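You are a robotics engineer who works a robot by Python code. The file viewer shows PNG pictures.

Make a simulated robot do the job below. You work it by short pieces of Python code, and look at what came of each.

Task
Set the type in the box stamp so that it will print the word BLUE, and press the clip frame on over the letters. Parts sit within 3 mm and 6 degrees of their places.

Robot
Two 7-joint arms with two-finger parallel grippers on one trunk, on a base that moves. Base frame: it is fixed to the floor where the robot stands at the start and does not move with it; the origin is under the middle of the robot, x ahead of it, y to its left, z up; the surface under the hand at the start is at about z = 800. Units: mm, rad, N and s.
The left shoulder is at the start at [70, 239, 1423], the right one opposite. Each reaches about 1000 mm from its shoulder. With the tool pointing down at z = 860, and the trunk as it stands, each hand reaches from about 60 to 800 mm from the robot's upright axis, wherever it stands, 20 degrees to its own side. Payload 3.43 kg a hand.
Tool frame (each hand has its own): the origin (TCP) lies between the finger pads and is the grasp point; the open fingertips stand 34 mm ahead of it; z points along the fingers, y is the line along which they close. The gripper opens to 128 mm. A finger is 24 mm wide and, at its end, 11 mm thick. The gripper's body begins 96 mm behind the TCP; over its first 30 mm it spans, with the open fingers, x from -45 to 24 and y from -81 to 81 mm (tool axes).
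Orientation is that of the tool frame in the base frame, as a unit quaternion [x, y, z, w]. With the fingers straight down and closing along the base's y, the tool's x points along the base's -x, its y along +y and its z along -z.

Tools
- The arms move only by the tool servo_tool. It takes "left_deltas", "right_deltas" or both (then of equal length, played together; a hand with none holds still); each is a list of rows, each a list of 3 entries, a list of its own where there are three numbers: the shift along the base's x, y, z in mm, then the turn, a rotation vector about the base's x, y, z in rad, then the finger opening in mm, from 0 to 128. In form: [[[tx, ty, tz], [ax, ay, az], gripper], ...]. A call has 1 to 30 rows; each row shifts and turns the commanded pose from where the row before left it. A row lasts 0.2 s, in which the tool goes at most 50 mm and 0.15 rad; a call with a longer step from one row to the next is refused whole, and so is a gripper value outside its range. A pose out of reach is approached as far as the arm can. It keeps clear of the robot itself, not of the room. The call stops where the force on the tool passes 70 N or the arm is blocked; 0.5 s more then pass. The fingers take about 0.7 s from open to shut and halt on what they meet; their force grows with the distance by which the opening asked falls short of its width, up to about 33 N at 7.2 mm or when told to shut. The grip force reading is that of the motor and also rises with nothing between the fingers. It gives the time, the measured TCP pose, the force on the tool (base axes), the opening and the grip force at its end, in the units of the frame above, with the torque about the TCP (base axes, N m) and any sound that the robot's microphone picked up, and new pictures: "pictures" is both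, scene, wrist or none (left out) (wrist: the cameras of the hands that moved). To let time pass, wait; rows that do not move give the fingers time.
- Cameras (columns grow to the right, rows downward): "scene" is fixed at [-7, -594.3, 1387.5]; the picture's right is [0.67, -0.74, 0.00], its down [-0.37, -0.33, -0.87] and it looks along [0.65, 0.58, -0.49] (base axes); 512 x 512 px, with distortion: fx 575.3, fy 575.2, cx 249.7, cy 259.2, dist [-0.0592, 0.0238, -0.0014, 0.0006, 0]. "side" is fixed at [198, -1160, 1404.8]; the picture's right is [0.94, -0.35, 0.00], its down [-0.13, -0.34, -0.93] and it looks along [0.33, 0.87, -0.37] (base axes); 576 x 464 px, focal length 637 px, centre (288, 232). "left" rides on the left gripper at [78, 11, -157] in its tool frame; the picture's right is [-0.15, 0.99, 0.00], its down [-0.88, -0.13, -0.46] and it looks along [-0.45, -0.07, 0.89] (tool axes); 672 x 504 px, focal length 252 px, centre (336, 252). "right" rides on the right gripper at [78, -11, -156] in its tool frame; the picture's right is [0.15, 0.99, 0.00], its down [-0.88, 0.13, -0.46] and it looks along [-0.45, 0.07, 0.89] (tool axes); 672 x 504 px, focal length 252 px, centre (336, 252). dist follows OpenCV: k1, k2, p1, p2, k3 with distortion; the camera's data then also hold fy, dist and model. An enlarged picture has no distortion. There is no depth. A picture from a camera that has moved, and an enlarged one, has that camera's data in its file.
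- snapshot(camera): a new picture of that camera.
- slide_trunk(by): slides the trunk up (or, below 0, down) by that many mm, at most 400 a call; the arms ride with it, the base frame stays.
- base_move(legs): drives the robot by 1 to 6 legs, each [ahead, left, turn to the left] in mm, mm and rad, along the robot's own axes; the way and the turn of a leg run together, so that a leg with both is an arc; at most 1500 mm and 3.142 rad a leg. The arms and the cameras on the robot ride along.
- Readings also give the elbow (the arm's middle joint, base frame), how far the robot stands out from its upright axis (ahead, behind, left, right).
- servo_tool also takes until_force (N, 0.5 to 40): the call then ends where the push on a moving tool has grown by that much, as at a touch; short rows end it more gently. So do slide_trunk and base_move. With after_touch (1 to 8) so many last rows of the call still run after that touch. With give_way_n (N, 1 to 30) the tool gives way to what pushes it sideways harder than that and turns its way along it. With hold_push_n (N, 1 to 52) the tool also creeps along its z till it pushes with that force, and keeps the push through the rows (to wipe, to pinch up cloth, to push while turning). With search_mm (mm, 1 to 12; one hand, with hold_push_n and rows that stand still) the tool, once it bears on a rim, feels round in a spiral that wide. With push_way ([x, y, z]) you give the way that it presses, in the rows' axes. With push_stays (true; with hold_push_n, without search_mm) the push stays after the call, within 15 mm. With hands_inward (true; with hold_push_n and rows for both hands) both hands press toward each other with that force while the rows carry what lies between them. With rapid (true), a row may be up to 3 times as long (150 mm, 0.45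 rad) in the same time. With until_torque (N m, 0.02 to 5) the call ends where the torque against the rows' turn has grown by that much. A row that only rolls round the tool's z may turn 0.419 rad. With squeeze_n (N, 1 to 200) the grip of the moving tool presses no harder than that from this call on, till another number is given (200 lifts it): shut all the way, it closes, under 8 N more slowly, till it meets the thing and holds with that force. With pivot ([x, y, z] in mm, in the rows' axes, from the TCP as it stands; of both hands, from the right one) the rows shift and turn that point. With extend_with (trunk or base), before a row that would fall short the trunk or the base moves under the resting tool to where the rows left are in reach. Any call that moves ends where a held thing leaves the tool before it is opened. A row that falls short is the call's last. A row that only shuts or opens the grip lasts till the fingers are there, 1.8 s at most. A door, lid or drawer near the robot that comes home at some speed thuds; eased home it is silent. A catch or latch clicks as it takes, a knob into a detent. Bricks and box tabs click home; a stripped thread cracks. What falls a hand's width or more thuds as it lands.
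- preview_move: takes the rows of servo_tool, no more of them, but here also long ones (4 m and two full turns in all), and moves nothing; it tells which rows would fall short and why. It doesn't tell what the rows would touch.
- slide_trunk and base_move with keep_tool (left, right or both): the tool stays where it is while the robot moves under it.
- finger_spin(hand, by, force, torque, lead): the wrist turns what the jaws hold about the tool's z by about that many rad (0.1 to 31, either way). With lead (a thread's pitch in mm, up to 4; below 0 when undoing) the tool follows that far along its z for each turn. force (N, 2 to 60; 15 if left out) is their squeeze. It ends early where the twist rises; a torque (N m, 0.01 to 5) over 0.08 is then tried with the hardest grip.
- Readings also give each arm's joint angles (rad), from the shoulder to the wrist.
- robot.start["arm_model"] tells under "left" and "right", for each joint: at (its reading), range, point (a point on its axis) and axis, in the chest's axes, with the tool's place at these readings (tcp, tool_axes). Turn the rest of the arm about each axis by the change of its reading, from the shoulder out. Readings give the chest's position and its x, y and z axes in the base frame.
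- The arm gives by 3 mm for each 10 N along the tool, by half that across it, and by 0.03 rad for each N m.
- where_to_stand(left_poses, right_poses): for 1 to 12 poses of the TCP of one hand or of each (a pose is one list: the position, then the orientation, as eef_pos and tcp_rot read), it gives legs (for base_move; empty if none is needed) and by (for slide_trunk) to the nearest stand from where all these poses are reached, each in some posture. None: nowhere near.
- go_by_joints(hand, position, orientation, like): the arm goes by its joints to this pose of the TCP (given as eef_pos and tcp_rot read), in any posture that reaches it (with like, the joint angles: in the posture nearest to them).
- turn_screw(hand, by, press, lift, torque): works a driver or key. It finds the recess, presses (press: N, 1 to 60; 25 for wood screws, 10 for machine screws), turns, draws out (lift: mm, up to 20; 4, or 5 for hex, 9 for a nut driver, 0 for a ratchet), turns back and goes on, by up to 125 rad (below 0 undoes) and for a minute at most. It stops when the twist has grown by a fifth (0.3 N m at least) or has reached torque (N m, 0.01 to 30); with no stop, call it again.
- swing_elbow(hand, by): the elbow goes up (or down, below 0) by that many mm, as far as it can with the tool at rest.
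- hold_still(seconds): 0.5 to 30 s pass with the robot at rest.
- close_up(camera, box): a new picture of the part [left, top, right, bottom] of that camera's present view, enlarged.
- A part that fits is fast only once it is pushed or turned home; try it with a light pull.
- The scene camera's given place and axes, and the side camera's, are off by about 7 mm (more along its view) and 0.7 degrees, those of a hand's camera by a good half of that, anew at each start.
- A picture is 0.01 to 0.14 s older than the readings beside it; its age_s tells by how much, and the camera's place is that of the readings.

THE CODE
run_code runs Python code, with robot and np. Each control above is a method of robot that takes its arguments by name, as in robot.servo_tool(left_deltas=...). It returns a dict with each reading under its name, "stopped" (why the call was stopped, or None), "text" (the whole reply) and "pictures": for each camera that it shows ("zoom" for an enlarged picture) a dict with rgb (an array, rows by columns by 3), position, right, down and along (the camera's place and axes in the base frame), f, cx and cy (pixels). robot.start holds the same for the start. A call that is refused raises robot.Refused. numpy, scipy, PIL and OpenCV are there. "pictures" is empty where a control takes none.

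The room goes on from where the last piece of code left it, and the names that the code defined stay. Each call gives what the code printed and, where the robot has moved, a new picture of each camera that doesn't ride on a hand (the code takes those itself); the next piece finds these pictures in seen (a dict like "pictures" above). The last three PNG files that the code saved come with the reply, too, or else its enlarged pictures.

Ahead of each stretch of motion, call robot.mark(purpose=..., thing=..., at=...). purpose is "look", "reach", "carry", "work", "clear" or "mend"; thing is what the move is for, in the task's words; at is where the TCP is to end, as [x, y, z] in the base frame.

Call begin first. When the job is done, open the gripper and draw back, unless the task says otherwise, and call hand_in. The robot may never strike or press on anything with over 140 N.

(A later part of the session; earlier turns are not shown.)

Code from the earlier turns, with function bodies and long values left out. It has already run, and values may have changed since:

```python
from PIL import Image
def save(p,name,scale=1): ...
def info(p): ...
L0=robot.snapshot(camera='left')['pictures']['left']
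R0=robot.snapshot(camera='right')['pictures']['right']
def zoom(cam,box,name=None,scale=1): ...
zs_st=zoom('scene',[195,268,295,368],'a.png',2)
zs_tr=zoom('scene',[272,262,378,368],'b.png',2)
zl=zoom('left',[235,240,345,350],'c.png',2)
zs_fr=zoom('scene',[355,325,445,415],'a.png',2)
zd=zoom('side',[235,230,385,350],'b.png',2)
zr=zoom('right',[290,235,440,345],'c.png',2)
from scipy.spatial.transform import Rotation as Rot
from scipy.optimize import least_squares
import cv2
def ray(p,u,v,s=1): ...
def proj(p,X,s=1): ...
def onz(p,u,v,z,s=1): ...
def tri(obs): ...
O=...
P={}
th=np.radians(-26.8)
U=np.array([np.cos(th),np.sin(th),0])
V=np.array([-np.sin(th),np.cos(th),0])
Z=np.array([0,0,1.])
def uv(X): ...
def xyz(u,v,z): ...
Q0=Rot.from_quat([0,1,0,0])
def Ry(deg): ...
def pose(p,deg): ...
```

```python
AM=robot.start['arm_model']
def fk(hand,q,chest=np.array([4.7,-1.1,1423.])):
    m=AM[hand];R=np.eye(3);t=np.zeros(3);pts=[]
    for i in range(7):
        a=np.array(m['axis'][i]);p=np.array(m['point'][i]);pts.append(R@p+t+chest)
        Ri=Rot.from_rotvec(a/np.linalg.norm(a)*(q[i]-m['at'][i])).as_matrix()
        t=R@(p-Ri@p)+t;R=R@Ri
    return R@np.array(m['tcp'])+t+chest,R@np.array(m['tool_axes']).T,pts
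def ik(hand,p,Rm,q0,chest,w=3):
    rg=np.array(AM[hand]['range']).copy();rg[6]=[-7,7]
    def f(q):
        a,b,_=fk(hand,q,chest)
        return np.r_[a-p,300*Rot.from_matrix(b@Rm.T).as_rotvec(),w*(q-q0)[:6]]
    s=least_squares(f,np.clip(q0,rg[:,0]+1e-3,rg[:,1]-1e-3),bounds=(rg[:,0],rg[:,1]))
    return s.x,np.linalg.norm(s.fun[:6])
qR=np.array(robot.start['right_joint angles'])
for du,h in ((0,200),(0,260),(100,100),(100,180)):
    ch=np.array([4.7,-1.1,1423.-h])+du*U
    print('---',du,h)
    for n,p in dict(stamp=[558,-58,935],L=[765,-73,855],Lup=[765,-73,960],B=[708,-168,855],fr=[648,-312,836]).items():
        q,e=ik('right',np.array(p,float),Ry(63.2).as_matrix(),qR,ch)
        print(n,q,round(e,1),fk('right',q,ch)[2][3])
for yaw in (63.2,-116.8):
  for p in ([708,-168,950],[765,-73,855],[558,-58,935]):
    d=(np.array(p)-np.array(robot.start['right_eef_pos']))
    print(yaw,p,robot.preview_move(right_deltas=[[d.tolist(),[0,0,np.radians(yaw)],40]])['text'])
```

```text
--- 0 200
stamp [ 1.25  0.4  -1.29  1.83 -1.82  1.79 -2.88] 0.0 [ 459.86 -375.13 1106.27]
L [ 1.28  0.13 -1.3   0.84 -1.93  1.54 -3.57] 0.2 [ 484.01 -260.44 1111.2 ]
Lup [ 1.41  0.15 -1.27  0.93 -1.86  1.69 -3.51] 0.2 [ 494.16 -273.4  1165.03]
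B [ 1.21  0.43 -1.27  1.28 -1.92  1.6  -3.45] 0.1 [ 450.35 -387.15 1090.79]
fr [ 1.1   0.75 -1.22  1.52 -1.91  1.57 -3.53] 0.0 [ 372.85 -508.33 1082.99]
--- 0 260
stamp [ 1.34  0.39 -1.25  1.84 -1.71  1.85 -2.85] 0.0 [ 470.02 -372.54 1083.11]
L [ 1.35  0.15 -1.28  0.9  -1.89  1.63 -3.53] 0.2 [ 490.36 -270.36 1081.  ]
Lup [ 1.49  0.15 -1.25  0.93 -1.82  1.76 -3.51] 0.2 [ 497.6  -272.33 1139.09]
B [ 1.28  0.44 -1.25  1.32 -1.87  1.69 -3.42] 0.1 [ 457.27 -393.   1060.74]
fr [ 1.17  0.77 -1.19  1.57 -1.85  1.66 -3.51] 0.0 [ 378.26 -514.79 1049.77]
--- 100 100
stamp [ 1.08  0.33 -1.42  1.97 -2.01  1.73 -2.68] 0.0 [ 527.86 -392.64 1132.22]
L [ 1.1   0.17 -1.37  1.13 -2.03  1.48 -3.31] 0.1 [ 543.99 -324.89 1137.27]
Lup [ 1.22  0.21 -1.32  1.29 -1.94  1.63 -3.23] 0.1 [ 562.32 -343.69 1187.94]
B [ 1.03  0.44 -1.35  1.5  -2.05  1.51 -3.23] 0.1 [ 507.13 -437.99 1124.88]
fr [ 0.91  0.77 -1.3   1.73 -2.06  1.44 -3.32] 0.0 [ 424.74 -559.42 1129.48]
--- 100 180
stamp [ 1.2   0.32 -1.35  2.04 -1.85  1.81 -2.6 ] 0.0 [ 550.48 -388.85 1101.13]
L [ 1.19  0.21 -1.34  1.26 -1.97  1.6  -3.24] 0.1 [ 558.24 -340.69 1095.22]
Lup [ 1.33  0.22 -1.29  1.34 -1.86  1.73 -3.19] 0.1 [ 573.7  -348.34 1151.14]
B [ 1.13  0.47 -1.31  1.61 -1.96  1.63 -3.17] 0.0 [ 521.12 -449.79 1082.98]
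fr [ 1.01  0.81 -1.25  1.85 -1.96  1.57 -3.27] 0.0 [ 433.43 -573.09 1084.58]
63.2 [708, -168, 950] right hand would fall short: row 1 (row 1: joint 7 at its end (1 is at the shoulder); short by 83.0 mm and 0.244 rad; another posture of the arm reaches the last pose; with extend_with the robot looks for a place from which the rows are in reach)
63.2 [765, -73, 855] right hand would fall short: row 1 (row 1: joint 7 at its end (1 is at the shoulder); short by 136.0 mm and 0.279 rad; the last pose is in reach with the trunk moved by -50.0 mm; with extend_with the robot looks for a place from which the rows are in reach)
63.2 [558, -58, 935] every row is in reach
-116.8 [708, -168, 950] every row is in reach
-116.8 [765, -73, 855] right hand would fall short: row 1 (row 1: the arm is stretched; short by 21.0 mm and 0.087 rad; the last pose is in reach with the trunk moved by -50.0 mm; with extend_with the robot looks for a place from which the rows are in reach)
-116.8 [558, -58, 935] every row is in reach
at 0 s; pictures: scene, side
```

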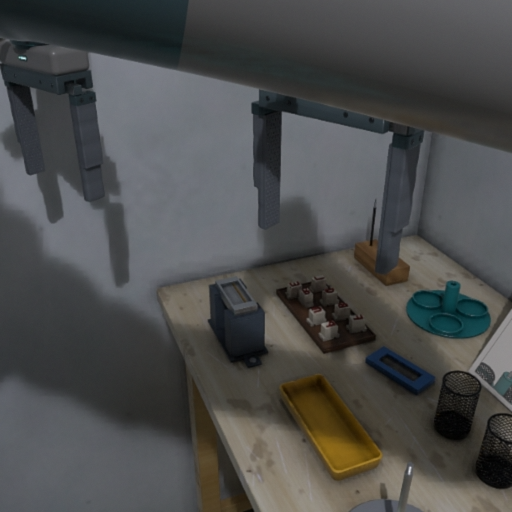

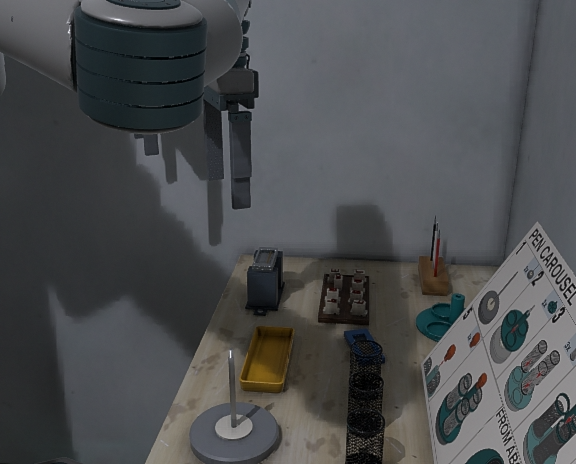

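```python
qL=np.array(robot.start['left_joint angles'])
pL,RL,_=fk('left',qL)
q=qL.copy()
for h in range(0,221,20):
    ch=np.array([4.7,-1.1,1423.-h])
    q,e=ik('left',pL,RL,q,ch)
    print(h,q,round(e,1),uv(fk('left',q,ch)[2][3]),uv(fk('left',q,ch)[2][2]))
for h in (100,140,180):
    ch=np.array([4.7,-1.1,1423.-h])
    print('---',h)
    for n,p in dict(stamp=[558,-58,935],L=[762,-80,857],Lup=[762,-80,900],E=[708,-64,857],U=[668,-142,857],B=[708,-168,857],fr=[648,-312,836]).items():
        q,e=ik('right',np.array(p,float),Ry(-116.8).as_matrix(),qR+np.array([0,0,0,0,0,0,2]),ch)
        print(n,q,round(e,1),fk('right',q,ch)[2][3])
zw=zoom('left',[520,200,660,330],'a.png',1.5)
zw2=zoom('scene',[0,20,130,150],'b.png',1.5)
zw3=zoom('side',[100,40,290,220],'c.png',1.5)
```

```text
0 [ 2.31 -0.13 -2.54  2.42  1.42 -0.36  2.25] 0.0 [ 279.79  330.65 1690.29] [  44.8   274.41 1509.68]
20 [ 2.36 -0.1  -2.51  2.43  1.56 -0.37  2.11] 0.0 [ 263.46  334.48 1687.9 ] [  39.53  275.63 1494.52]
40 [ 2.4  -0.06 -2.47  2.43  1.71 -0.4   1.98] 0.0 [ 246.77  344.76 1681.85] [  34.2   278.89 1478.19]
60 [ 2.43 -0.01 -2.43  2.43  1.83 -0.45  1.87] 0.0 [ 229.87  356.85 1673.5 ] [  28.85  282.72 1461.13]
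80 [ 2.47  0.03 -2.39  2.43  1.94 -0.5   1.77] 0.0 [ 212.85  368.43 1663.66] [  23.5   286.39 1443.62]
100 [ 2.5   0.07 -2.36  2.42  2.03 -0.55  1.69] 0.0 [ 195.86  378.79 1652.7 ] [  18.2   289.67 1425.77]
120 [ 2.53  0.11 -2.32  2.41  2.11 -0.6   1.62] 0.0 [ 179.04  387.75 1640.8 ] [  12.99  292.52 1407.65]
140 [ 2.56  0.15 -2.29  2.4   2.19 -0.66  1.56] 0.0 [ 162.53  395.34 1628.07] [   7.91  294.92 1389.3 ]
160 [ 2.58  0.18 -2.26  2.38  2.26 -0.71  1.51] 0.0 [ 146.45  401.61 1614.59] [   3.    296.92 1370.74]
180 [ 2.61  0.21 -2.23  2.36  2.32 -0.76  1.46] 0.0 [ 130.93  406.67 1600.44] [  -1.72  298.54 1352.01]
200 [ 2.64  0.23 -2.21  2.34  2.38 -0.82  1.41] 0.0 [ 116.06  410.61 1585.67] [  -6.21  299.81 1333.13]
220 [ 2.67  0.25 -2.19  2.31  2.43 -0.87  1.37] 0.0 [ 101.95  413.54 1570.34] [ -10.46  300.76 1314.12]
--- 100
stamp [ 1.11  0.4  -1.36  1.76 -1.98  1.67  0.2 ] 0.0 [ 438.77 -373.8  1150.16]
L [ 1.18  0.07 -1.33  0.65 -1.97  1.39 -0.52] 0.3 [ 470.13 -234.51 1167.44]
Lup [ 1.22  0.11 -1.32  0.77 -1.96  1.46 -0.46] 0.2 [ 476.06 -254.46 1184.44]
E [ 1.12  0.19 -1.35  1.02 -2.01  1.45 -0.29] 0.1 [ 458.23 -285.93 1146.18]
U [ 1.07  0.41 -1.33  1.31 -2.02  1.49 -0.23] 0.1 [ 429.91 -378.43 1135.85]
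B [ 1.1   0.38 -1.31  1.14 -2.    1.45 -0.38] 0.1 [ 439.12 -366.5  1145.43]
fr [ 0.98  0.69 -1.26  1.38 -1.99  1.41 -0.45] 0.1 [ 366.87 -487.71 1139.1 ]
--- 140
stamp [ 1.16  0.4  -1.33  1.8  -1.92  1.72  0.22] 0.0 [ 447.67 -375.28 1131.76]
L [ 1.21  0.11 -1.32  0.77 -1.96  1.46 -0.47] 0.2 [ 475.66 -253.33 1143.17]
Lup [ 1.26  0.14 -1.31  0.85 -1.94  1.53 -0.43] 0.2 [ 481.07 -266.84 1162.25]
E [ 1.16  0.21 -1.33  1.1  -1.99  1.52 -0.25] 0.1 [ 464.5  -296.8  1124.16]
U [ 1.11  0.43 -1.31  1.38 -1.99  1.55 -0.2 ] 0.1 [ 435.6  -386.86 1114.21]
B [ 1.14  0.4  -1.29  1.2  -1.97  1.52 -0.34] 0.1 [ 443.61 -376.84 1123.39]
fr [ 1.03  0.72 -1.24  1.45 -1.96  1.47 -0.43] 0.1 [ 368.76 -497.6  1116.59]
--- 180
stamp [ 1.22  0.4  -1.3   1.82 -1.85  1.77  0.25] 0.0 [ 455.99 -375.46 1114.48]
L [ 1.26  0.14 -1.31  0.85 -1.94  1.52 -0.43] 0.2 [ 480.71 -266.07 1120.86]
Lup [ 1.3   0.16 -1.29  0.9  -1.92  1.59 -0.4 ] 0.2 [ 485.62 -275.16 1141.45]
E [ 1.21  0.23 -1.32  1.16 -1.95  1.58 -0.22] 0.1 [ 470.48 -304.67 1103.23]
U [ 1.16  0.44 -1.29  1.43 -1.95  1.61 -0.18] 0.1 [ 441.35 -393.08 1093.3 ]
B [ 1.18  0.42 -1.28  1.26 -1.94  1.58 -0.32] 0.1 [ 448.24 -384.5  1102.11]
fr [ 1.07  0.74 -1.23  1.5  -1.93  1.54 -0.4 ] 0.0 [ 371.31 -505.28 1094.16]
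at 0 s; pictures: a.png, b.png, c.png
```

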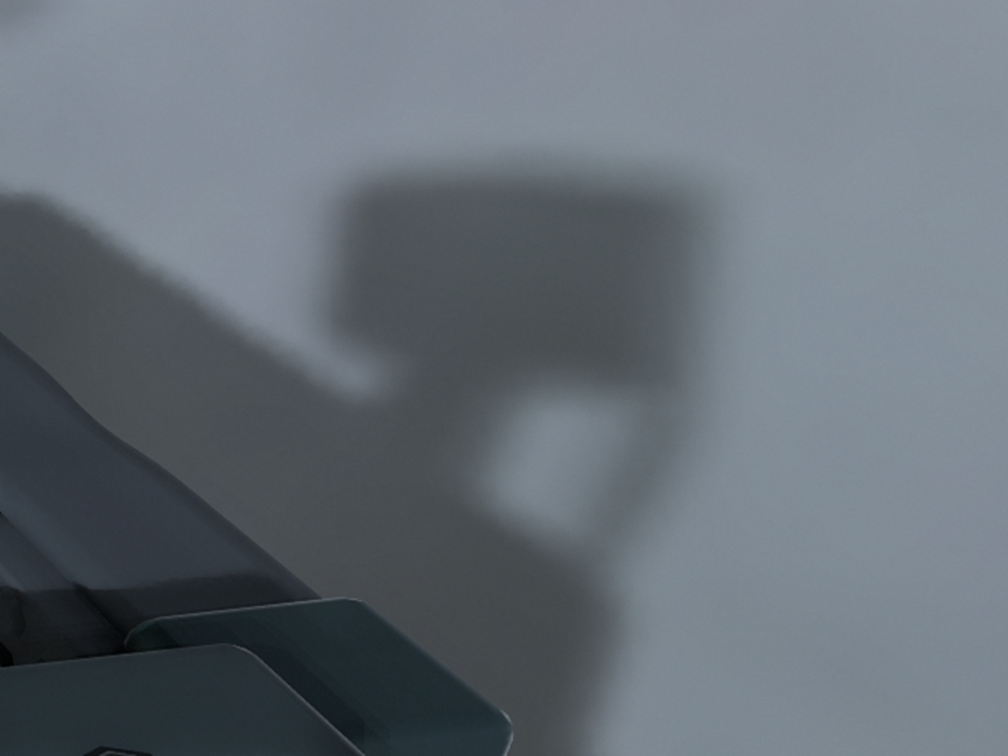

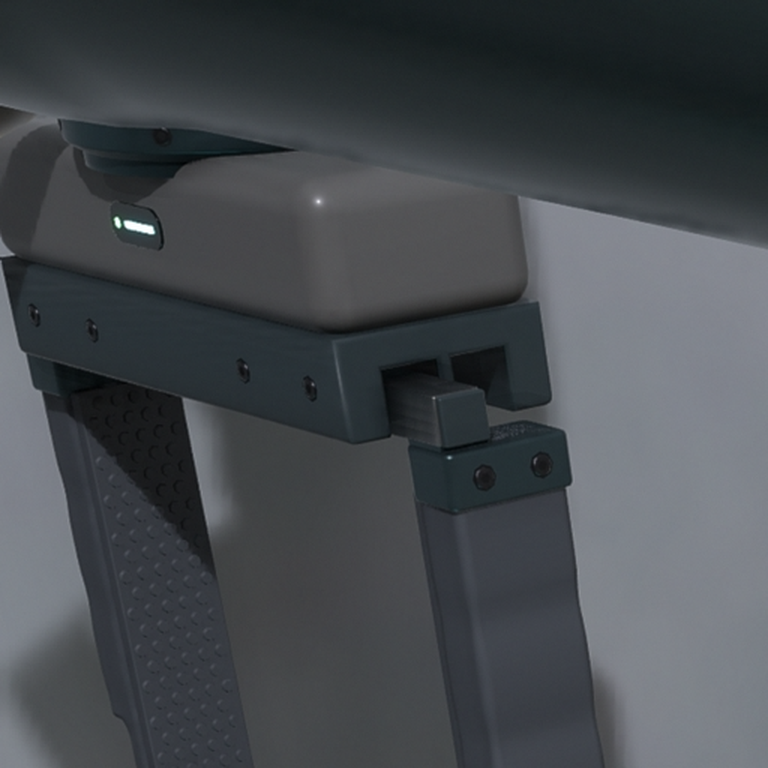

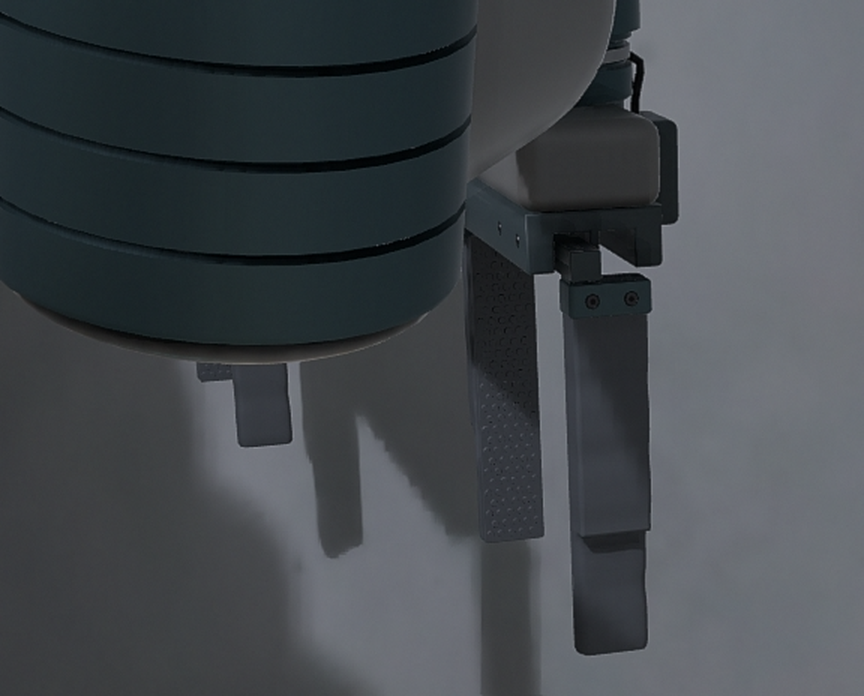

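```python
zl_st0=zoom('left',[245,245,357,329])
S={'r':robot.start}
def upd(r): S['r']=r;return r
def cur():
    r=S['r'];return np.array(r['right_eef_pos']),Rot.from_quat(r['right_tcp_rot'])
def show(r):
    p=np.array(r['right_eef_pos']);Rr=Rot.from_quat(r['right_tcp_rot'])*Q0.inv()
    f=np.array(r['right_force'])
    print('t',r['time'],'stopped',r['stopped'],'uv',uv(p),'ypr',Rr.as_euler('ZYX',degrees=True),'F(uvz)',uv(f),'M',uv(r['right_moment']),'w',r['right_width'],'gf',r['right_gripper_force'])
robot.mark(purpose='reach',thing='letter E',at=[708,-64,925])
r=upd(robot.slide_trunk(by=-130));print(r['text'])
```

```text
time: 2.2
left_eef_pos: [357.8, 56.0, 1004.2]
left_tcp_rot: [0.0, 1.0, 0.001, 0.0]
left_force: [0.1, 1.0, 0.5]
left_moment: [-0.05, 0.03, 0.0]
left_width: 128.1
left_gripper_force: 0.2
left_joint angles: [2.306, -0.126, -2.536, 2.421, 1.41, -0.367, 2.253]
left_elbow: [404.4, 165.6, 1558.5]
right_eef_pos: [418.6, -312.0, 1019.8]
right_tcp_rot: [0.0, 1.0, 0.001, -0.002]
right_force: [-0.1, 0.1, -0.9]
right_moment: [0.01, -0.02, 0.04]
right_width: 127.9
right_gripper_force: 0.0
right_joint angles: [1.108, 1.114, -1.141, 2.381, -1.703, 1.719, -1.927]
right_elbow: [266.9, -608.8, 1212.3]
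trunk travel left (down, up): [-773.0, 167.0]
robot x, y, heading: [1.0, 2.8, -0.002]
stands out: [488.0, 299.0, 304.0, 688.0]
chest position: [5.4, -2.2, 1295.7]
chest axes: [[1.0, 0.0, -0.0032], [0.0, 1.0, 0.0017], [0.0032, -0.0017, 1.0]]
at 2 s; pictures: scene, side, 029_zoom.png
```

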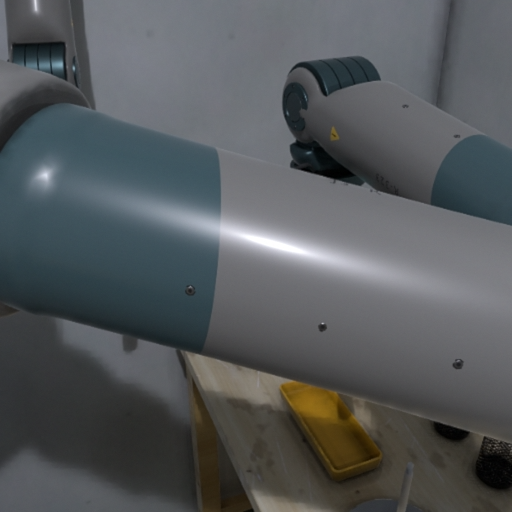

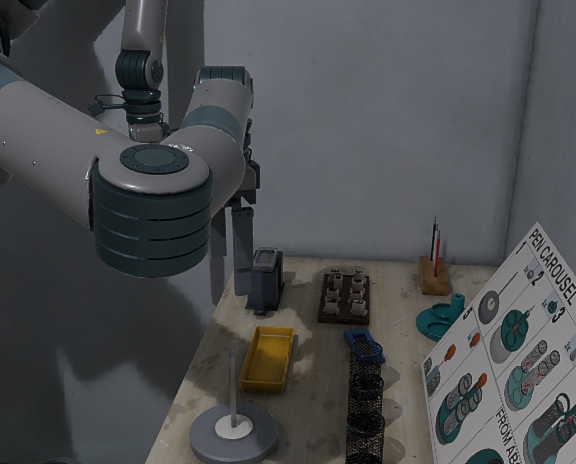

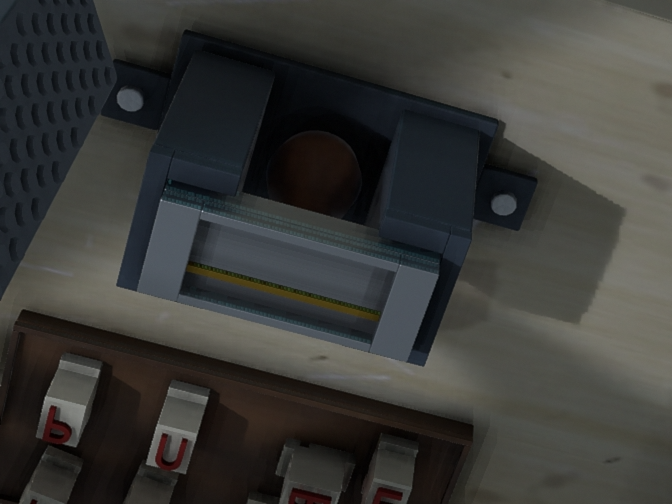

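```python
zc=zoom('side',[75,60,195,156],'a.png',2)
r=robot.snapshot(camera='left');L1=r['pictures']['left'];save(L1,'b.png',1.5)
R1=robot.snapshot(camera='right')['pictures']['right'];save(R1,'c.png',1.5)
print(proj(zc,L1['position'],2),proj(zc,np.array(L1['position'])+[-25,0,0],2),proj(zc,[357.8,56,1161],2))
```

```text
[205.08 591.12] [ 70.43 600.48] [623.65 585.05]
at 2 s; pictures: a.png, b.png, c.png
```

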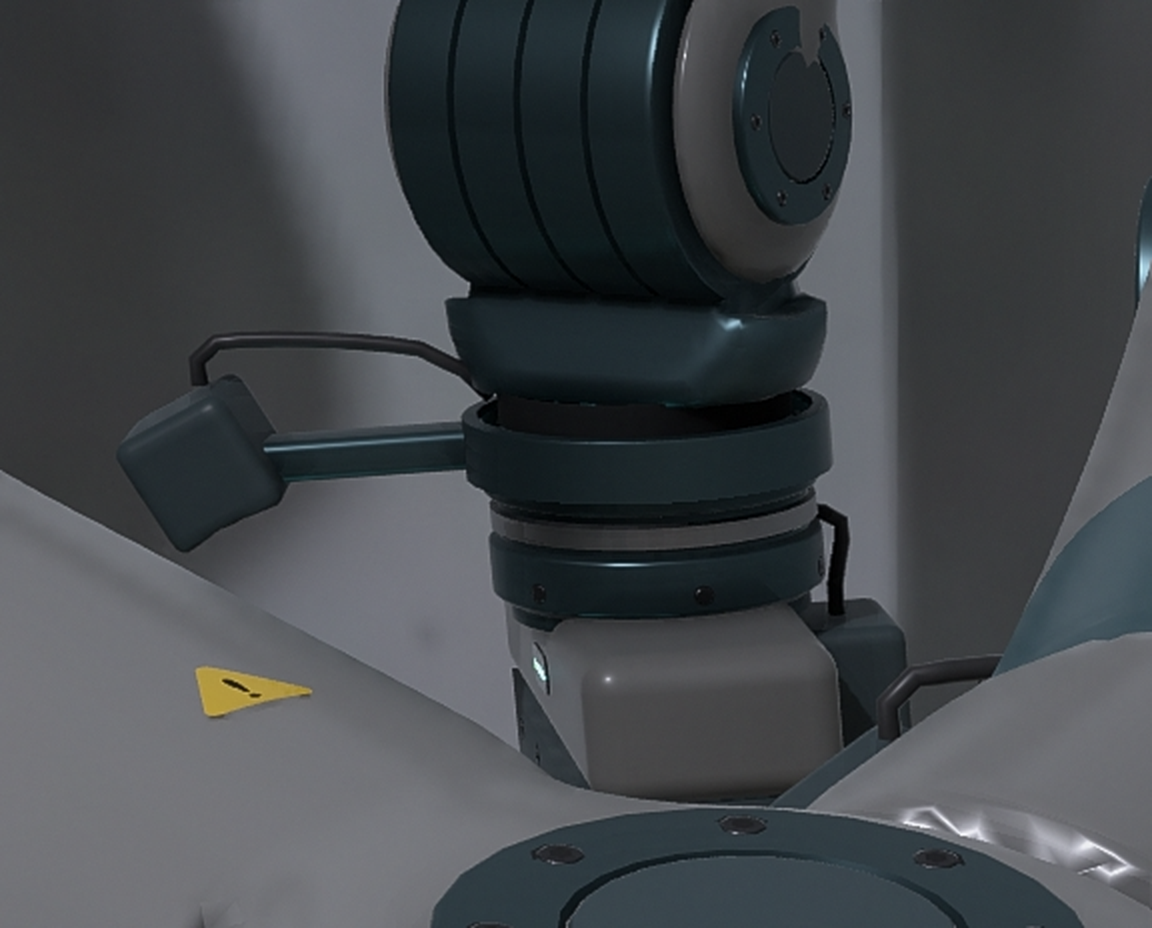

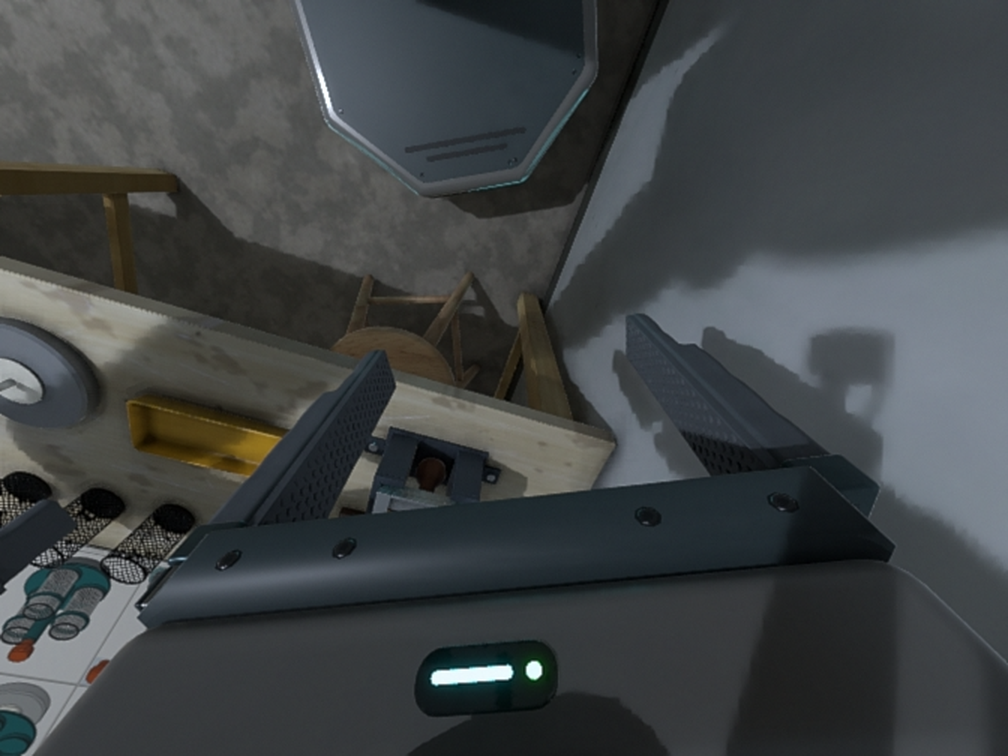

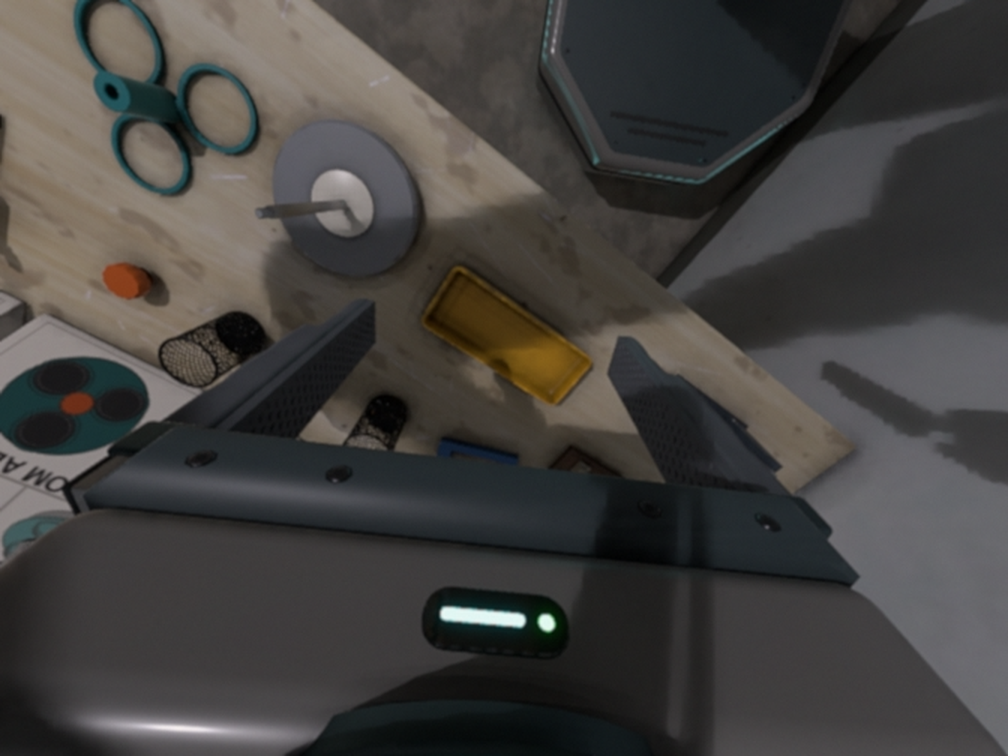

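```python
from scipy.interpolate import PchipInterpolator
S['yaw']=0.
def yaw_now():
    p,Rq=cur();y=(Rq*Q0.inv()).as_euler('ZYX',degrees=True)[0]
    return y+360*np.round((S['yaw']-y)/360)
def rows_path(wps,n,ease=True,level=True):
    # wps: list of (u,v,z,yaw,opening); smooth path from the present pose
    p,Rq=cur();y0=yaw_now()
    W=np.array([[*uv(p),y0,S.get('open',128)]]+[list(w) for w in wps],float)
    seg=np.maximum(np.linalg.norm(np.diff(W[:,:3],axis=0),axis=1),np.abs(np.diff(W[:,3]))*np.pi/180*330)+1e-3
    s=np.r_[0,np.cumsum(seg)]/seg.sum()
    F=PchipInterpolator(s,W,axis=0)
    t=np.linspace(0,1,n+1)
    if ease and n>3:
        w=np.ones(n);k=min(3,n//3)
        for i in range(k): w[i]=w[-1-i]=(i+1)/(k+1)
        t=np.r_[0,np.cumsum(w)]/w.sum()
    X=F(t);rows=[]
    tilt=(Ry(y0)*Rq.inv()).as_rotvec() if level else np.zeros(3)
    for i in range(n):
        d=X[i+1]-X[i];rv=np.array([0,0,np.radians(d[3])])
        if i==0: rv=(Rot.from_rotvec(rv)*Rot.from_rotvec(tilt)).as_rotvec()
        rows.append([xyz(*d[:3]).tolist(),rv.tolist(),float(np.clip(X[i+1,4],0,128))])
    return rows
def go(wps,n,**kw):
    rows=rows_path(wps,n,level=kw.pop('level',True),ease=kw.pop('ease',True))
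    r=upd(robot.servo_tool(right_deltas=rows,**kw));S['yaw']=wps[-1][3];S['open']=wps[-1][4];show(r);return r
def mx(rows): return max(np.linalg.norm(r[0]) for r in rows),max(np.linalg.norm(r[1]) for r in rows)
wp=[(660,250,935,-116.8,44)]
rows=rows_path(wp,18);print(mx(rows));print(robot.preview_move(right_deltas=rows)['text'])
robot.mark(purpose='reach',thing='letter E',at=xyz(661,262,857).tolist())
r=go(wp,18);print(r['text'])
R2=robot.snapshot(camera='right')['pictures']['right'];save(R2,'a.png',1.5);r2=r
```

```text
(np.float64(25.284710610462728), np.float64(0.1359032377560922))
every row is in reach
t 7.2 stopped None uv [659.06 252.7  933.1 ] ypr [-116.91   -0.16    0.04] F(uvz) [-0.18 -0.54 -0.6 ] M [ 0.03  0.   -0.01] w 44.1 gf 0.0
time: 7.2
left_eef_pos: [358.4, 55.8, 1004.5]
left_tcp_rot: [0.0, 1.0, 0.001, 0.0]
left_force: [0.2, 0.1, -0.5]
left_moment: [0.0, 0.01, -0.03]
left_width: 128.1
left_gripper_force: 0.0
left_joint angles: [2.314, -0.127, -2.532, 2.424, 1.422, -0.363, 2.246]
left_elbow: [398.1, 168.1, 1559.6]
right_eef_pos: [702.2, -71.6, 933.1]
right_tcp_rot: [0.852, 0.523, -0.001, 0.001]
right_force: [-0.4, -0.4, -0.6]
right_moment: [0.03, -0.01, -0.01]
right_width: 44.1
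right_gripper_force: 0.0
right_joint angles: [1.182, 0.251, -1.196, 1.253, -2.021, 1.695, -0.201]
right_elbow: [464.8, -317.0, 1145.0]
right joints allow a turn about the tool's z of: [3.491, -2.793]
trunk travel left (down, up): [-773.0, 167.0]
robot x, y, heading: [1.0, 2.8, -0.002]
stands out: [771.0, 299.0, 306.0, 402.0]
chest position: [5.6, -0.1, 1292.9]
chest axes: [[1.0, 0.0, -0.0043], [0.0, 1.0, 0.0005], [0.0043, -0.0005, 1.0]]
at 7 s; pictures: scene, side, a.png
```

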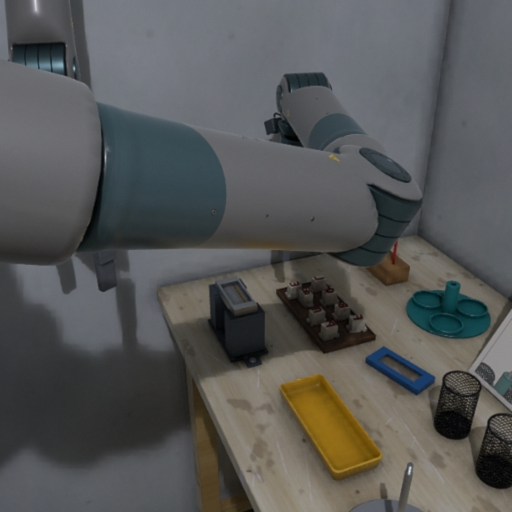

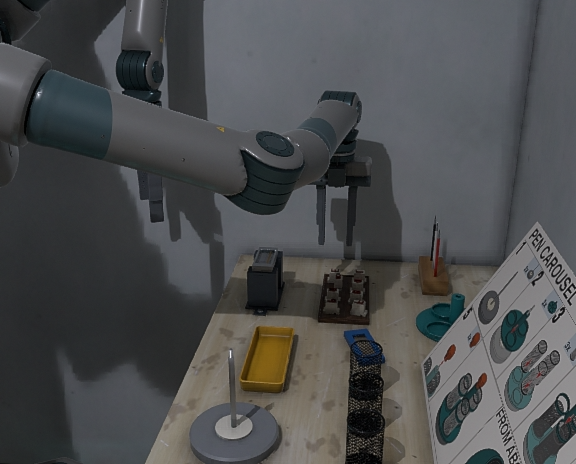

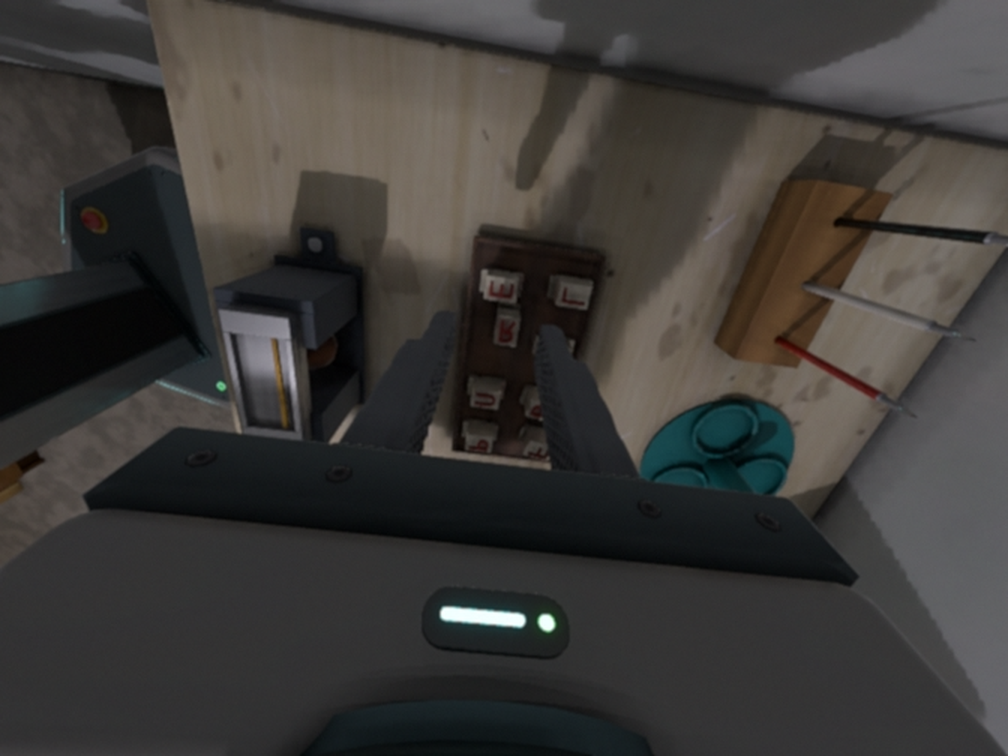

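```python
z2a=zoom('right',[285,155,405,245],'a.png',2)
z2b=zoom('right',[115,195,255,300],'b.png',2)
z2c=zoom('right',[285,225,405,315],'c.png',2)
print(info(z2a))
```

```text
{'position': [726.3, 2.8, 1088.8], 'right': [0.9484, -0.3171, -0.0005], 'down': [-0.2816, -0.843, 0.4584], 'along': [-0.1457, -0.4347, -0.8888], 'f': 1411.0, 'cx': 285.6, 'cy': 543.2, 'age_s': 0.028}
at 7 s; pictures: a.png, b.png, c.png
```

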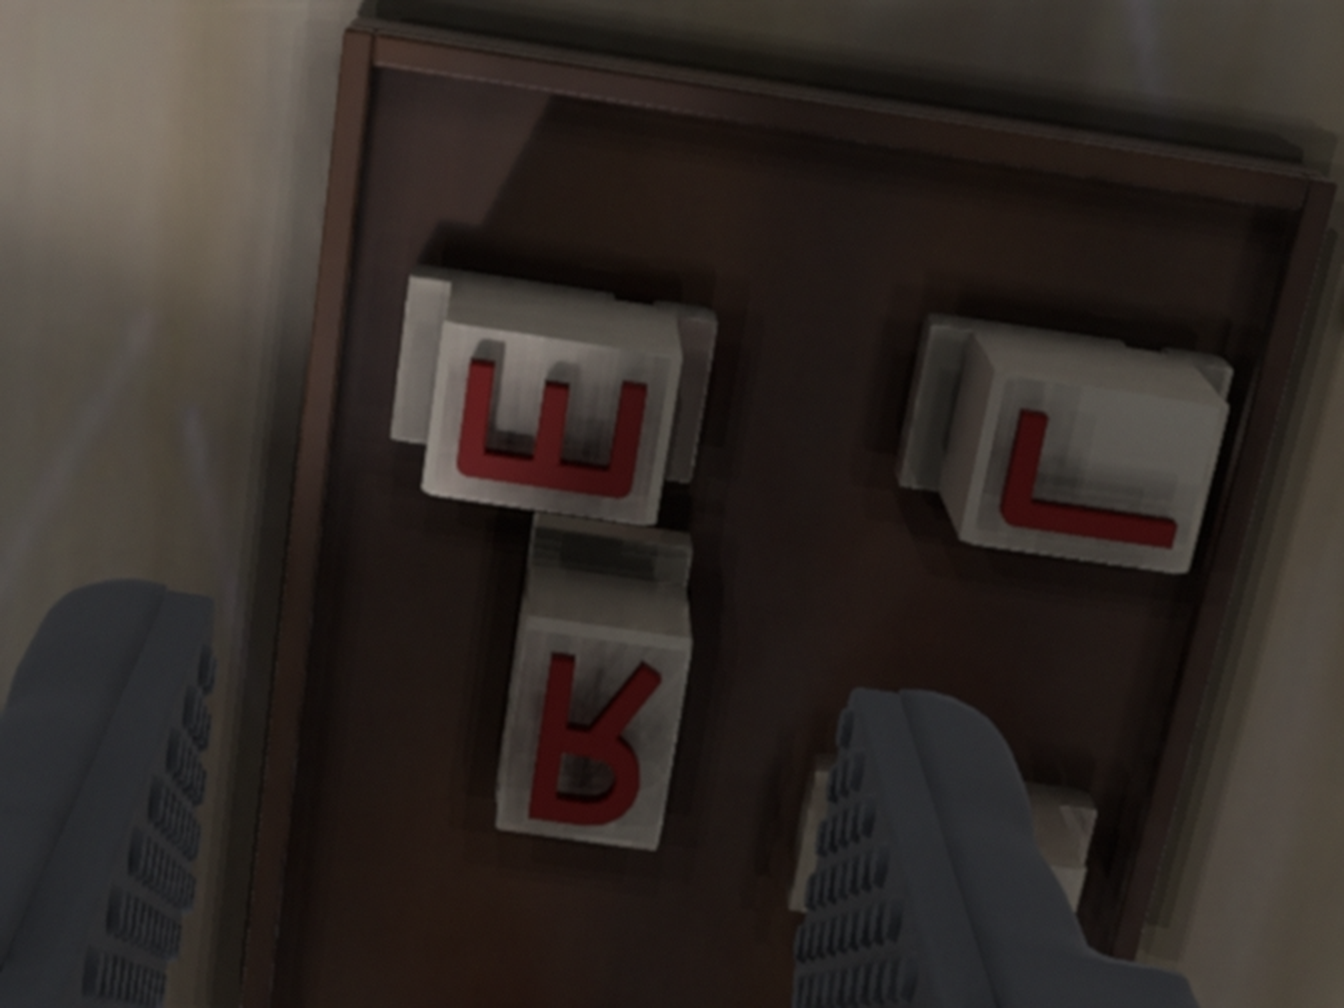

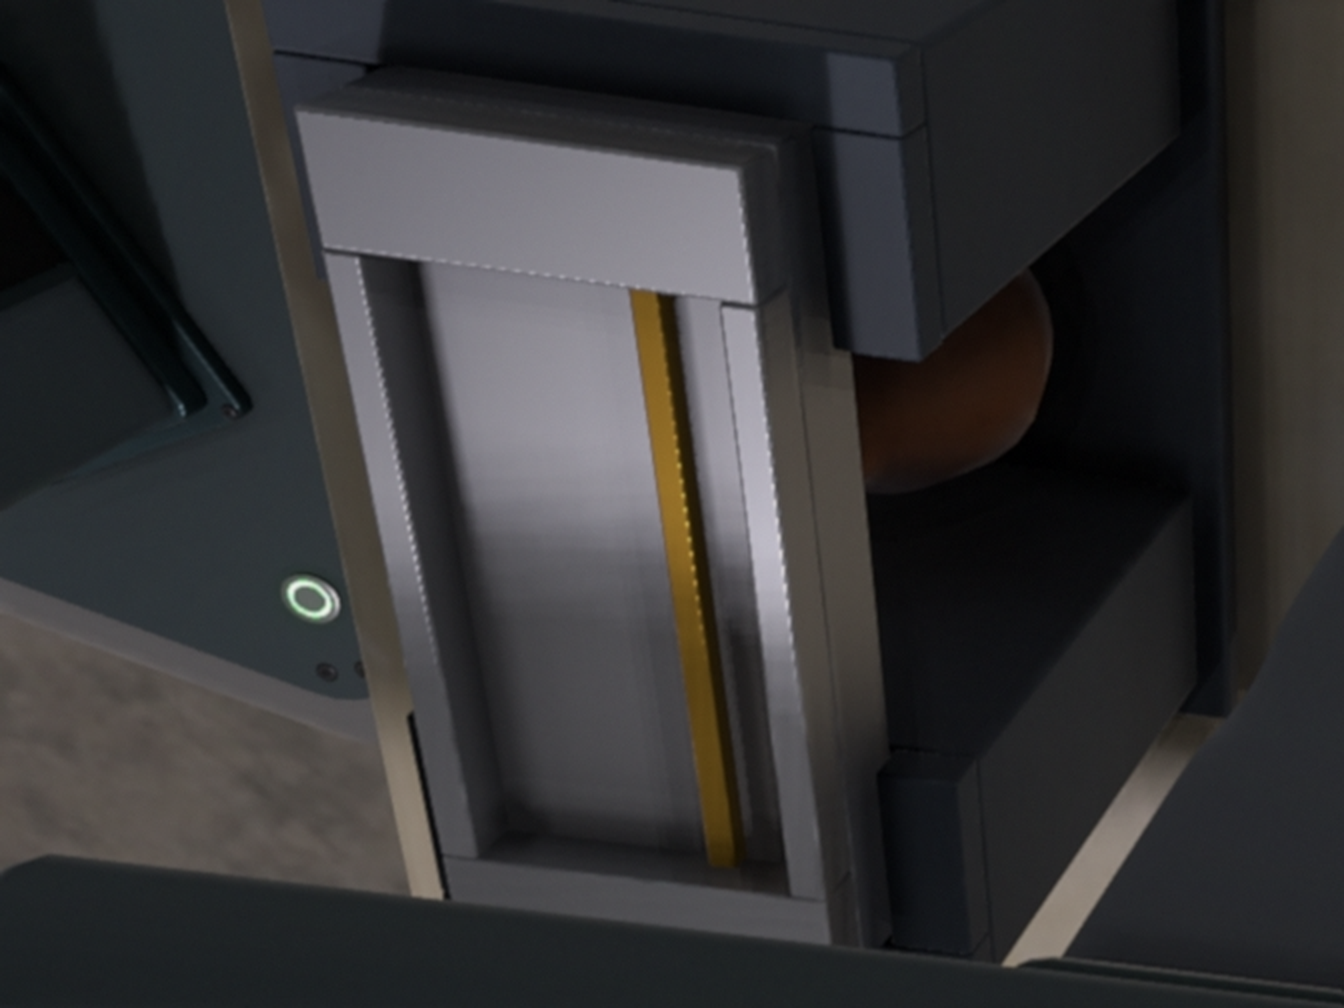

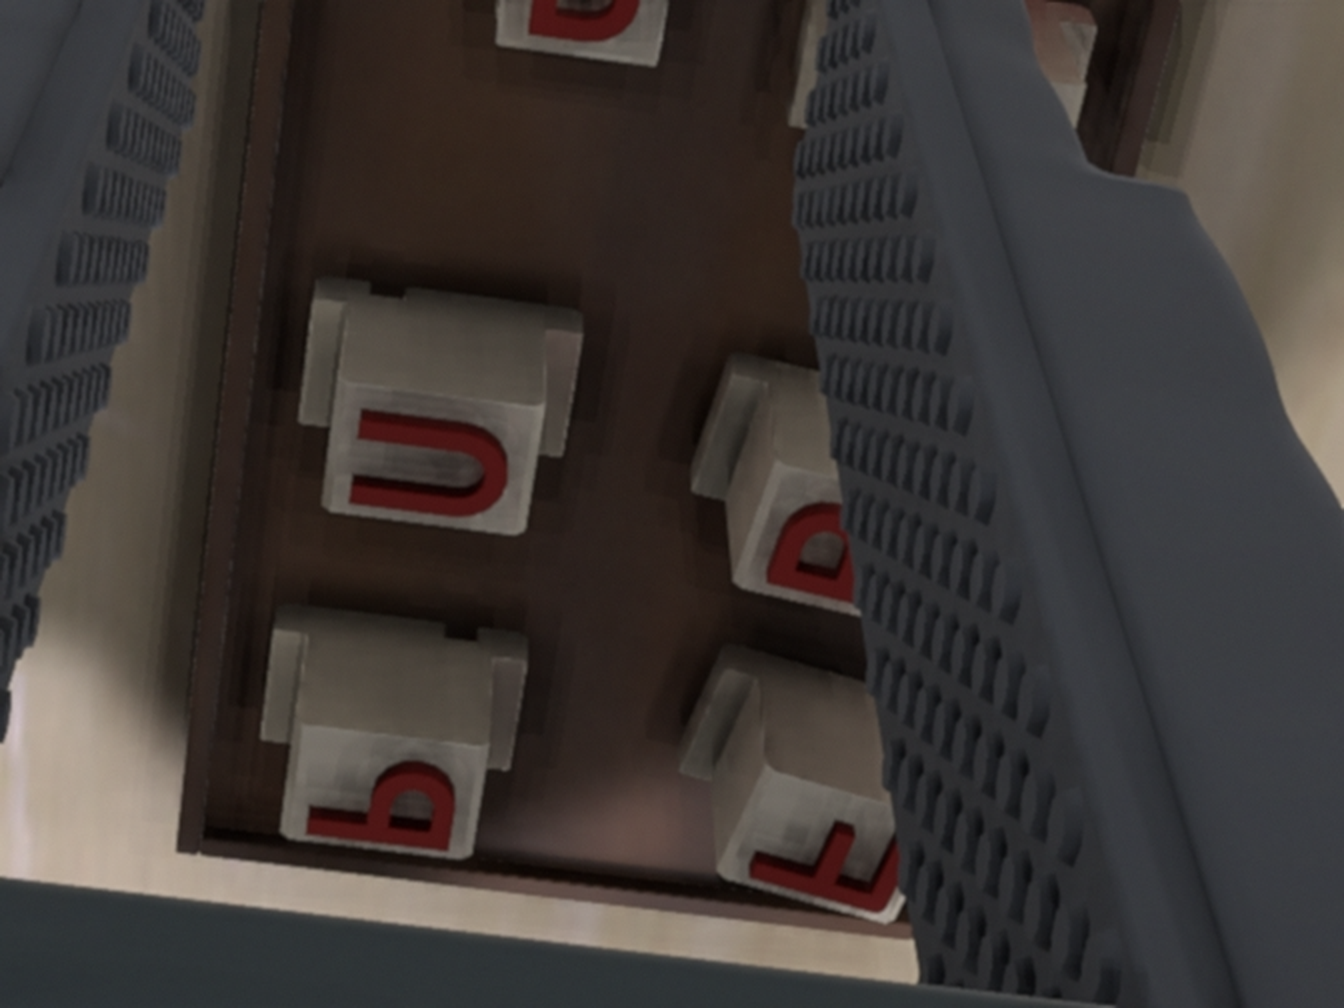

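```python
CAM={}
def tag(p,c): p['cam']=c;return p
for p in (zs_st,zs_tr,zs_fr): tag(p,'scene')
tag(zd,'side')
for p in (zl,zl_st0): tag(p,'left')
for p in (zr,z2a,z2b,z2c,R0,R1,R2): tag(p,'right')
def camRt(p,e=None):
    Rm=np.array([p['right'],p['down'],p['along']],float).T
    a,_,b=np.linalg.svd(Rm);Rm=a@b
    t=np.array(p['position'],float)
    if e is None: e=CAM.get(p.get('cam'),np.zeros(6))
    return Rm@Rot.from_rotvec(e[3:]*1e-3).as_matrix(),t+Rm@e[:3]
def pj(p,X,s=2,e=None):
    Rm,t=camRt(p,e);c=(np.asarray(X,float)-t)@Rm
    return (np.stack([p['cx']+p['f']*c[...,0]/c[...,2],p['cy']+p['f']*c[...,1]/c[...,2]],-1)+.5)*s-.5
def bp(p,u,v,z,s=2):
    Rm,t=camRt(p);u=(u+.5)/s-.5;v=(v+.5)/s-.5
    d=Rm@np.array([(u-p['cx'])/p['f'],(v-p['cy'])/p['f'],1]);return t+d*(z-t[2])/d[2]
def rect(c,ang,a,b,z,k):
    sa={'N':-1,'F':1}[k[0]];sb={'R':-1,'L':1}[k[1]];t=np.radians(ang)
    return xyz(c[0]+sa*a/2*np.cos(t)-sb*b/2*np.sin(t),c[1]+sa*a/2*np.sin(t)+sb*b/2*np.cos(t),z)
OBS=[]
def add(p,obj,**k):
    for kk,v in k.items(): OBS.append((p,obj,kk,np.array(v,float)))
add(zs_st,'so',NL=(210,128),FL=(430,83),FR=(640,373),NR=(404,429));add(zs_st,'si',NL=(257,166),FL=(436,126),FR=(587,335),NR=(394,379))
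add(zd,'so',NL=(188,133),FL=(329,139),FR=(281,285),NR=(132,279));add(zd,'si',FL=(312,157),FR=(272,260),NR=(147,256))
add(zl,'so',NL=(931,463),FL=(885,598),FR=(470,490),NR=(507,348));add(zl,'si',NL=(865,459),FL=(826,567),FR=(535,494),NR=(567,381))
add(z2b,'so',NL=(296,109),FL=(741,168));add(z2b,'si',NL=(360,256),FL=(722,302),FR=(792,896),NR=(478,858))
add(zs_tr,'tr',NL=(39,263),NR=(501,848),FR=(1001,710));add(zd,'tr',NL=(686,340),NR=(636,685),FR=(1031,703),FL=(1031,357))
add(zl,'tr',NL=(981,720),NR=(281,543),FR=(225,803));add(zr,'tr',NL=(1273,618),NR=(731,265),FR=(515,521))
add(z2a,'tr',NL=(345,30),FL=(1334,184));add(z2c,'tr',NR=(178,851))
add(z2a,'E',NL=(443,321),FL=(683,347),FR=(656,526),NR=(421,492));add(z2a,'L',NL=(990,366),FL=(1228,403),FR=(1187,575),NR=(958,541))
add(z2c,'U',NL=(337,381),FL=(546,404),FR=(526,536),NR=(320,511));add(z2c,'B',NL=(774,462),NR=(733,583))
add(zs_tr,'U',NL=(355,456),FL=(468,430),FR=(510,477),NR=(397,503));add(zs_tr,'E',NL=(146,211),FR=(290,231),NR=(185,254))
add(zs_tr,'L',NL=(380,148),FL=(486,127),FR=(522,168),NR=(415,190));add(zs_tr,'B',NL=(604,409),FL=(714,389),FR=(754,436),NR=(641,457))
add(zr,'U',NL=(963,506),FL=(906,563),FR=(858,530));add(zr,'B',NL=(835,622),FL=(776,670));add(zr,'E',NL=(1212,665),FL=(1154,718))
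add(zs_fr,'fr',NL=(121,371),FL=(324,238),FR=(912,592),NR=(711,742));add(zd,'fr',NL=(835,779),FL=(1015,761));add(zr,'fr',NL=(484,322),FL=(435,460),FR=(76,369),NR=(116,227))
M=dict(su=525,sv=199,sa=0,sz=892,soA=38,soB=92,siA=31,siB=65,tu=685,tv=195,ta=0,tz=813,tA=95,tB=190,bA=23,bB=16,bz=835,
       Eu=661,Ev=262,Ea=0,Lu=712,Lv=265,La=0,Uu=660,Uv=174,Ua=0,Bu=707,Bv=169,Ba=0,fu=718,fv=13,fa=15,fz=818,fA=44,fB=98)
def pt(M,obj,k):
    if obj in('so','si'): return rect((M['su'],M['sv']),M['sa'],M[obj+'A'],M[obj+'B'],M['sz'],k)
    if obj=='tr': return rect((M['tu'],M['tv']),M['ta'],M['tA'],M['tB'],M['tz'],k)
    if obj=='fr': return rect((M['fu'],M['fv']),M['fa'],M['fA'],M['fB'],M['fz'],k)
    if obj=='X': return np.array(k)
    return rect((M[obj+'u'],M[obj+'v']),M[obj+'a'],M['bA'],M['bB'],M['bz'],k)
def toolpt(r,x): return np.array(r['right_eef_pos'])+Rot.from_quat(r['right_tcp_rot']).apply(x)
cams=['scene','side','left','right']
def bundle(extra=None):
    keys=list(M)
    def f(x):
        m=dict(zip(keys,x));E={c:x[len(keys)+6*i:len(keys)+6*i+6] for i,c in enumerate(cams)}
        res=[(pj(p,pt(m,o,k),2,E[p['cam']])-w)/3 for p,o,k,w in OBS]
        for c in cams:
            s=1 if c in('scene','side') else .55
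            res.append(E[c]/(s*np.array([5,5,8,8,8,8])))
        if extra: res.append(extra(m,E))
        return np.concatenate(res)
    x0=np.r_[[M[k] for k in keys],np.concatenate([CAM.get(c,np.zeros(6)) for c in cams])]
    s=least_squares(f,x0,loss='soft_l1')
    sd=np.sqrt(np.diag(np.linalg.inv(s.jac.T@s.jac)))
    for i,k in enumerate(keys): M[k]=float(s.x[i])
    for i,c in enumerate(cams): CAM[c]=s.x[len(keys)+6*i:len(keys)+6*i+6];print(c,CAM[c])
    print(' '.join('%s=%.2f(%.1f)'%(k,M[k],sd[i]) for i,k in enumerate(keys)))
    for j,(p,o,k,w) in enumerate(OBS):
        e=s.fun[2*j:2*j+2]*3
        if np.linalg.norm(e)>5: print('big',p['cam'],o,k,e)
bundle()
for y in(-22,22): print(pj(z2a,toolpt(r2,[12,y,34])),pj(z2a,toolpt(r2,[12,y,34]),2,np.zeros(6)))
```

```text
scene [ 3.34  1.27  8.35 -0.26  0.02  9.66]
side [ 0.83 -0.21  3.94 -9.21 -6.55 -0.52]
left [ 1.51 -2.13 -2.18  2.76  0.23  1.28]
right [ 5.17  2.94  0.24  1.65 -0.46 -0.78]
su=523.31(1.1) sv=197.83(1.0) sa=-0.14(0.2) sz=886.27(3.0) soA=37.67(0.3) soB=91.93(0.6) siA=31.17(0.3) siB=65.37(0.4) tu=683.57(0.7) tv=196.95(0.8) ta=-0.11(0.2) tz=808.30(3.3) tA=95.54(0.5) tB=190.78(0.9) bA=22.15(0.2) bB=16.28(0.2) bz=830.06(3.2) Eu=659.71(0.8) Ev=263.77(1.1) Ea=0.64(0.7) Lu=710.10(0.8) Lv=266.55(1.1) La=-0.05(0.7) Uu=659.56(0.7) Uv=175.28(0.8) Ua=0.18(0.7) Bu=705.94(0.6) Bv=171.28(0.8) Ba=-5.20(1.1) fu=721.71(0.8) fv=19.14(0.7) fa=18.46(0.3) fz=808.91(3.4) fA=44.22(0.5) fB=97.65(0.6)
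big side si NR [ 5.03 -0.09]
big right tr NR [5.15 4.17]
[225.41 608.8 ] [297.87 646.88]
[843.48 697.27] [914.36 734.23]
at 7 s; pictures: none, as the robot has not moved
```

```python
def overlay(p,name,lines=(),pts=(),s=2,gain=1.0):
    im=np.array(Image.fromarray(p['rgb']).resize((p['rgb'].shape[1]*s,p['rgb'].shape[0]*s),Image.BICUBIC))
    im=np.clip(im*float(gain),0,255).astype(np.uint8)
    for L,c in lines:
        w=pj(p,np.array(L),s)
        cv2.polylines(im,[np.round(w*16).astype(np.int32)],False,c,1,cv2.LINE_AA,4)
    for X,c in pts:
        w=pj(p,X,s);cv2.circle(im,tuple(np.round(w*16).astype(int).tolist()),40,c,-1,cv2.LINE_AA,4)
    Image.fromarray(im).save(name)
def loop(o): return [pt(M,o,k) for k in('NL','FL','FR','NR','NL')]
def tips(r,w=None):
    w=r['right_width'] if w is None else w
    return [([toolpt(r,[x,s*(w/2+t),34]) for x,t in((12,0),(12,11),(-12,11),(-12,0),(12,0))],(0,255,0)) for s in(-1,1)]
z2d=tag(zoom('side',[290,215,386,292]),'side')
overlay(z2d,'a.png',tips(r2)+[(loop(o),(0,255,255)) for o in 'EL'],gain=1.5)
for y in(-64,64): print(pj(R0,toolpt(robot.start,[12,y*1.01,34]),1.5))
save(dict(rgb=R0['rgb'][180:260,220:440]),'b.png',6)
```

```text
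[377.02 304.89]
[618.65 339.39]
at 7 s; pictures: a.png, b.png
```

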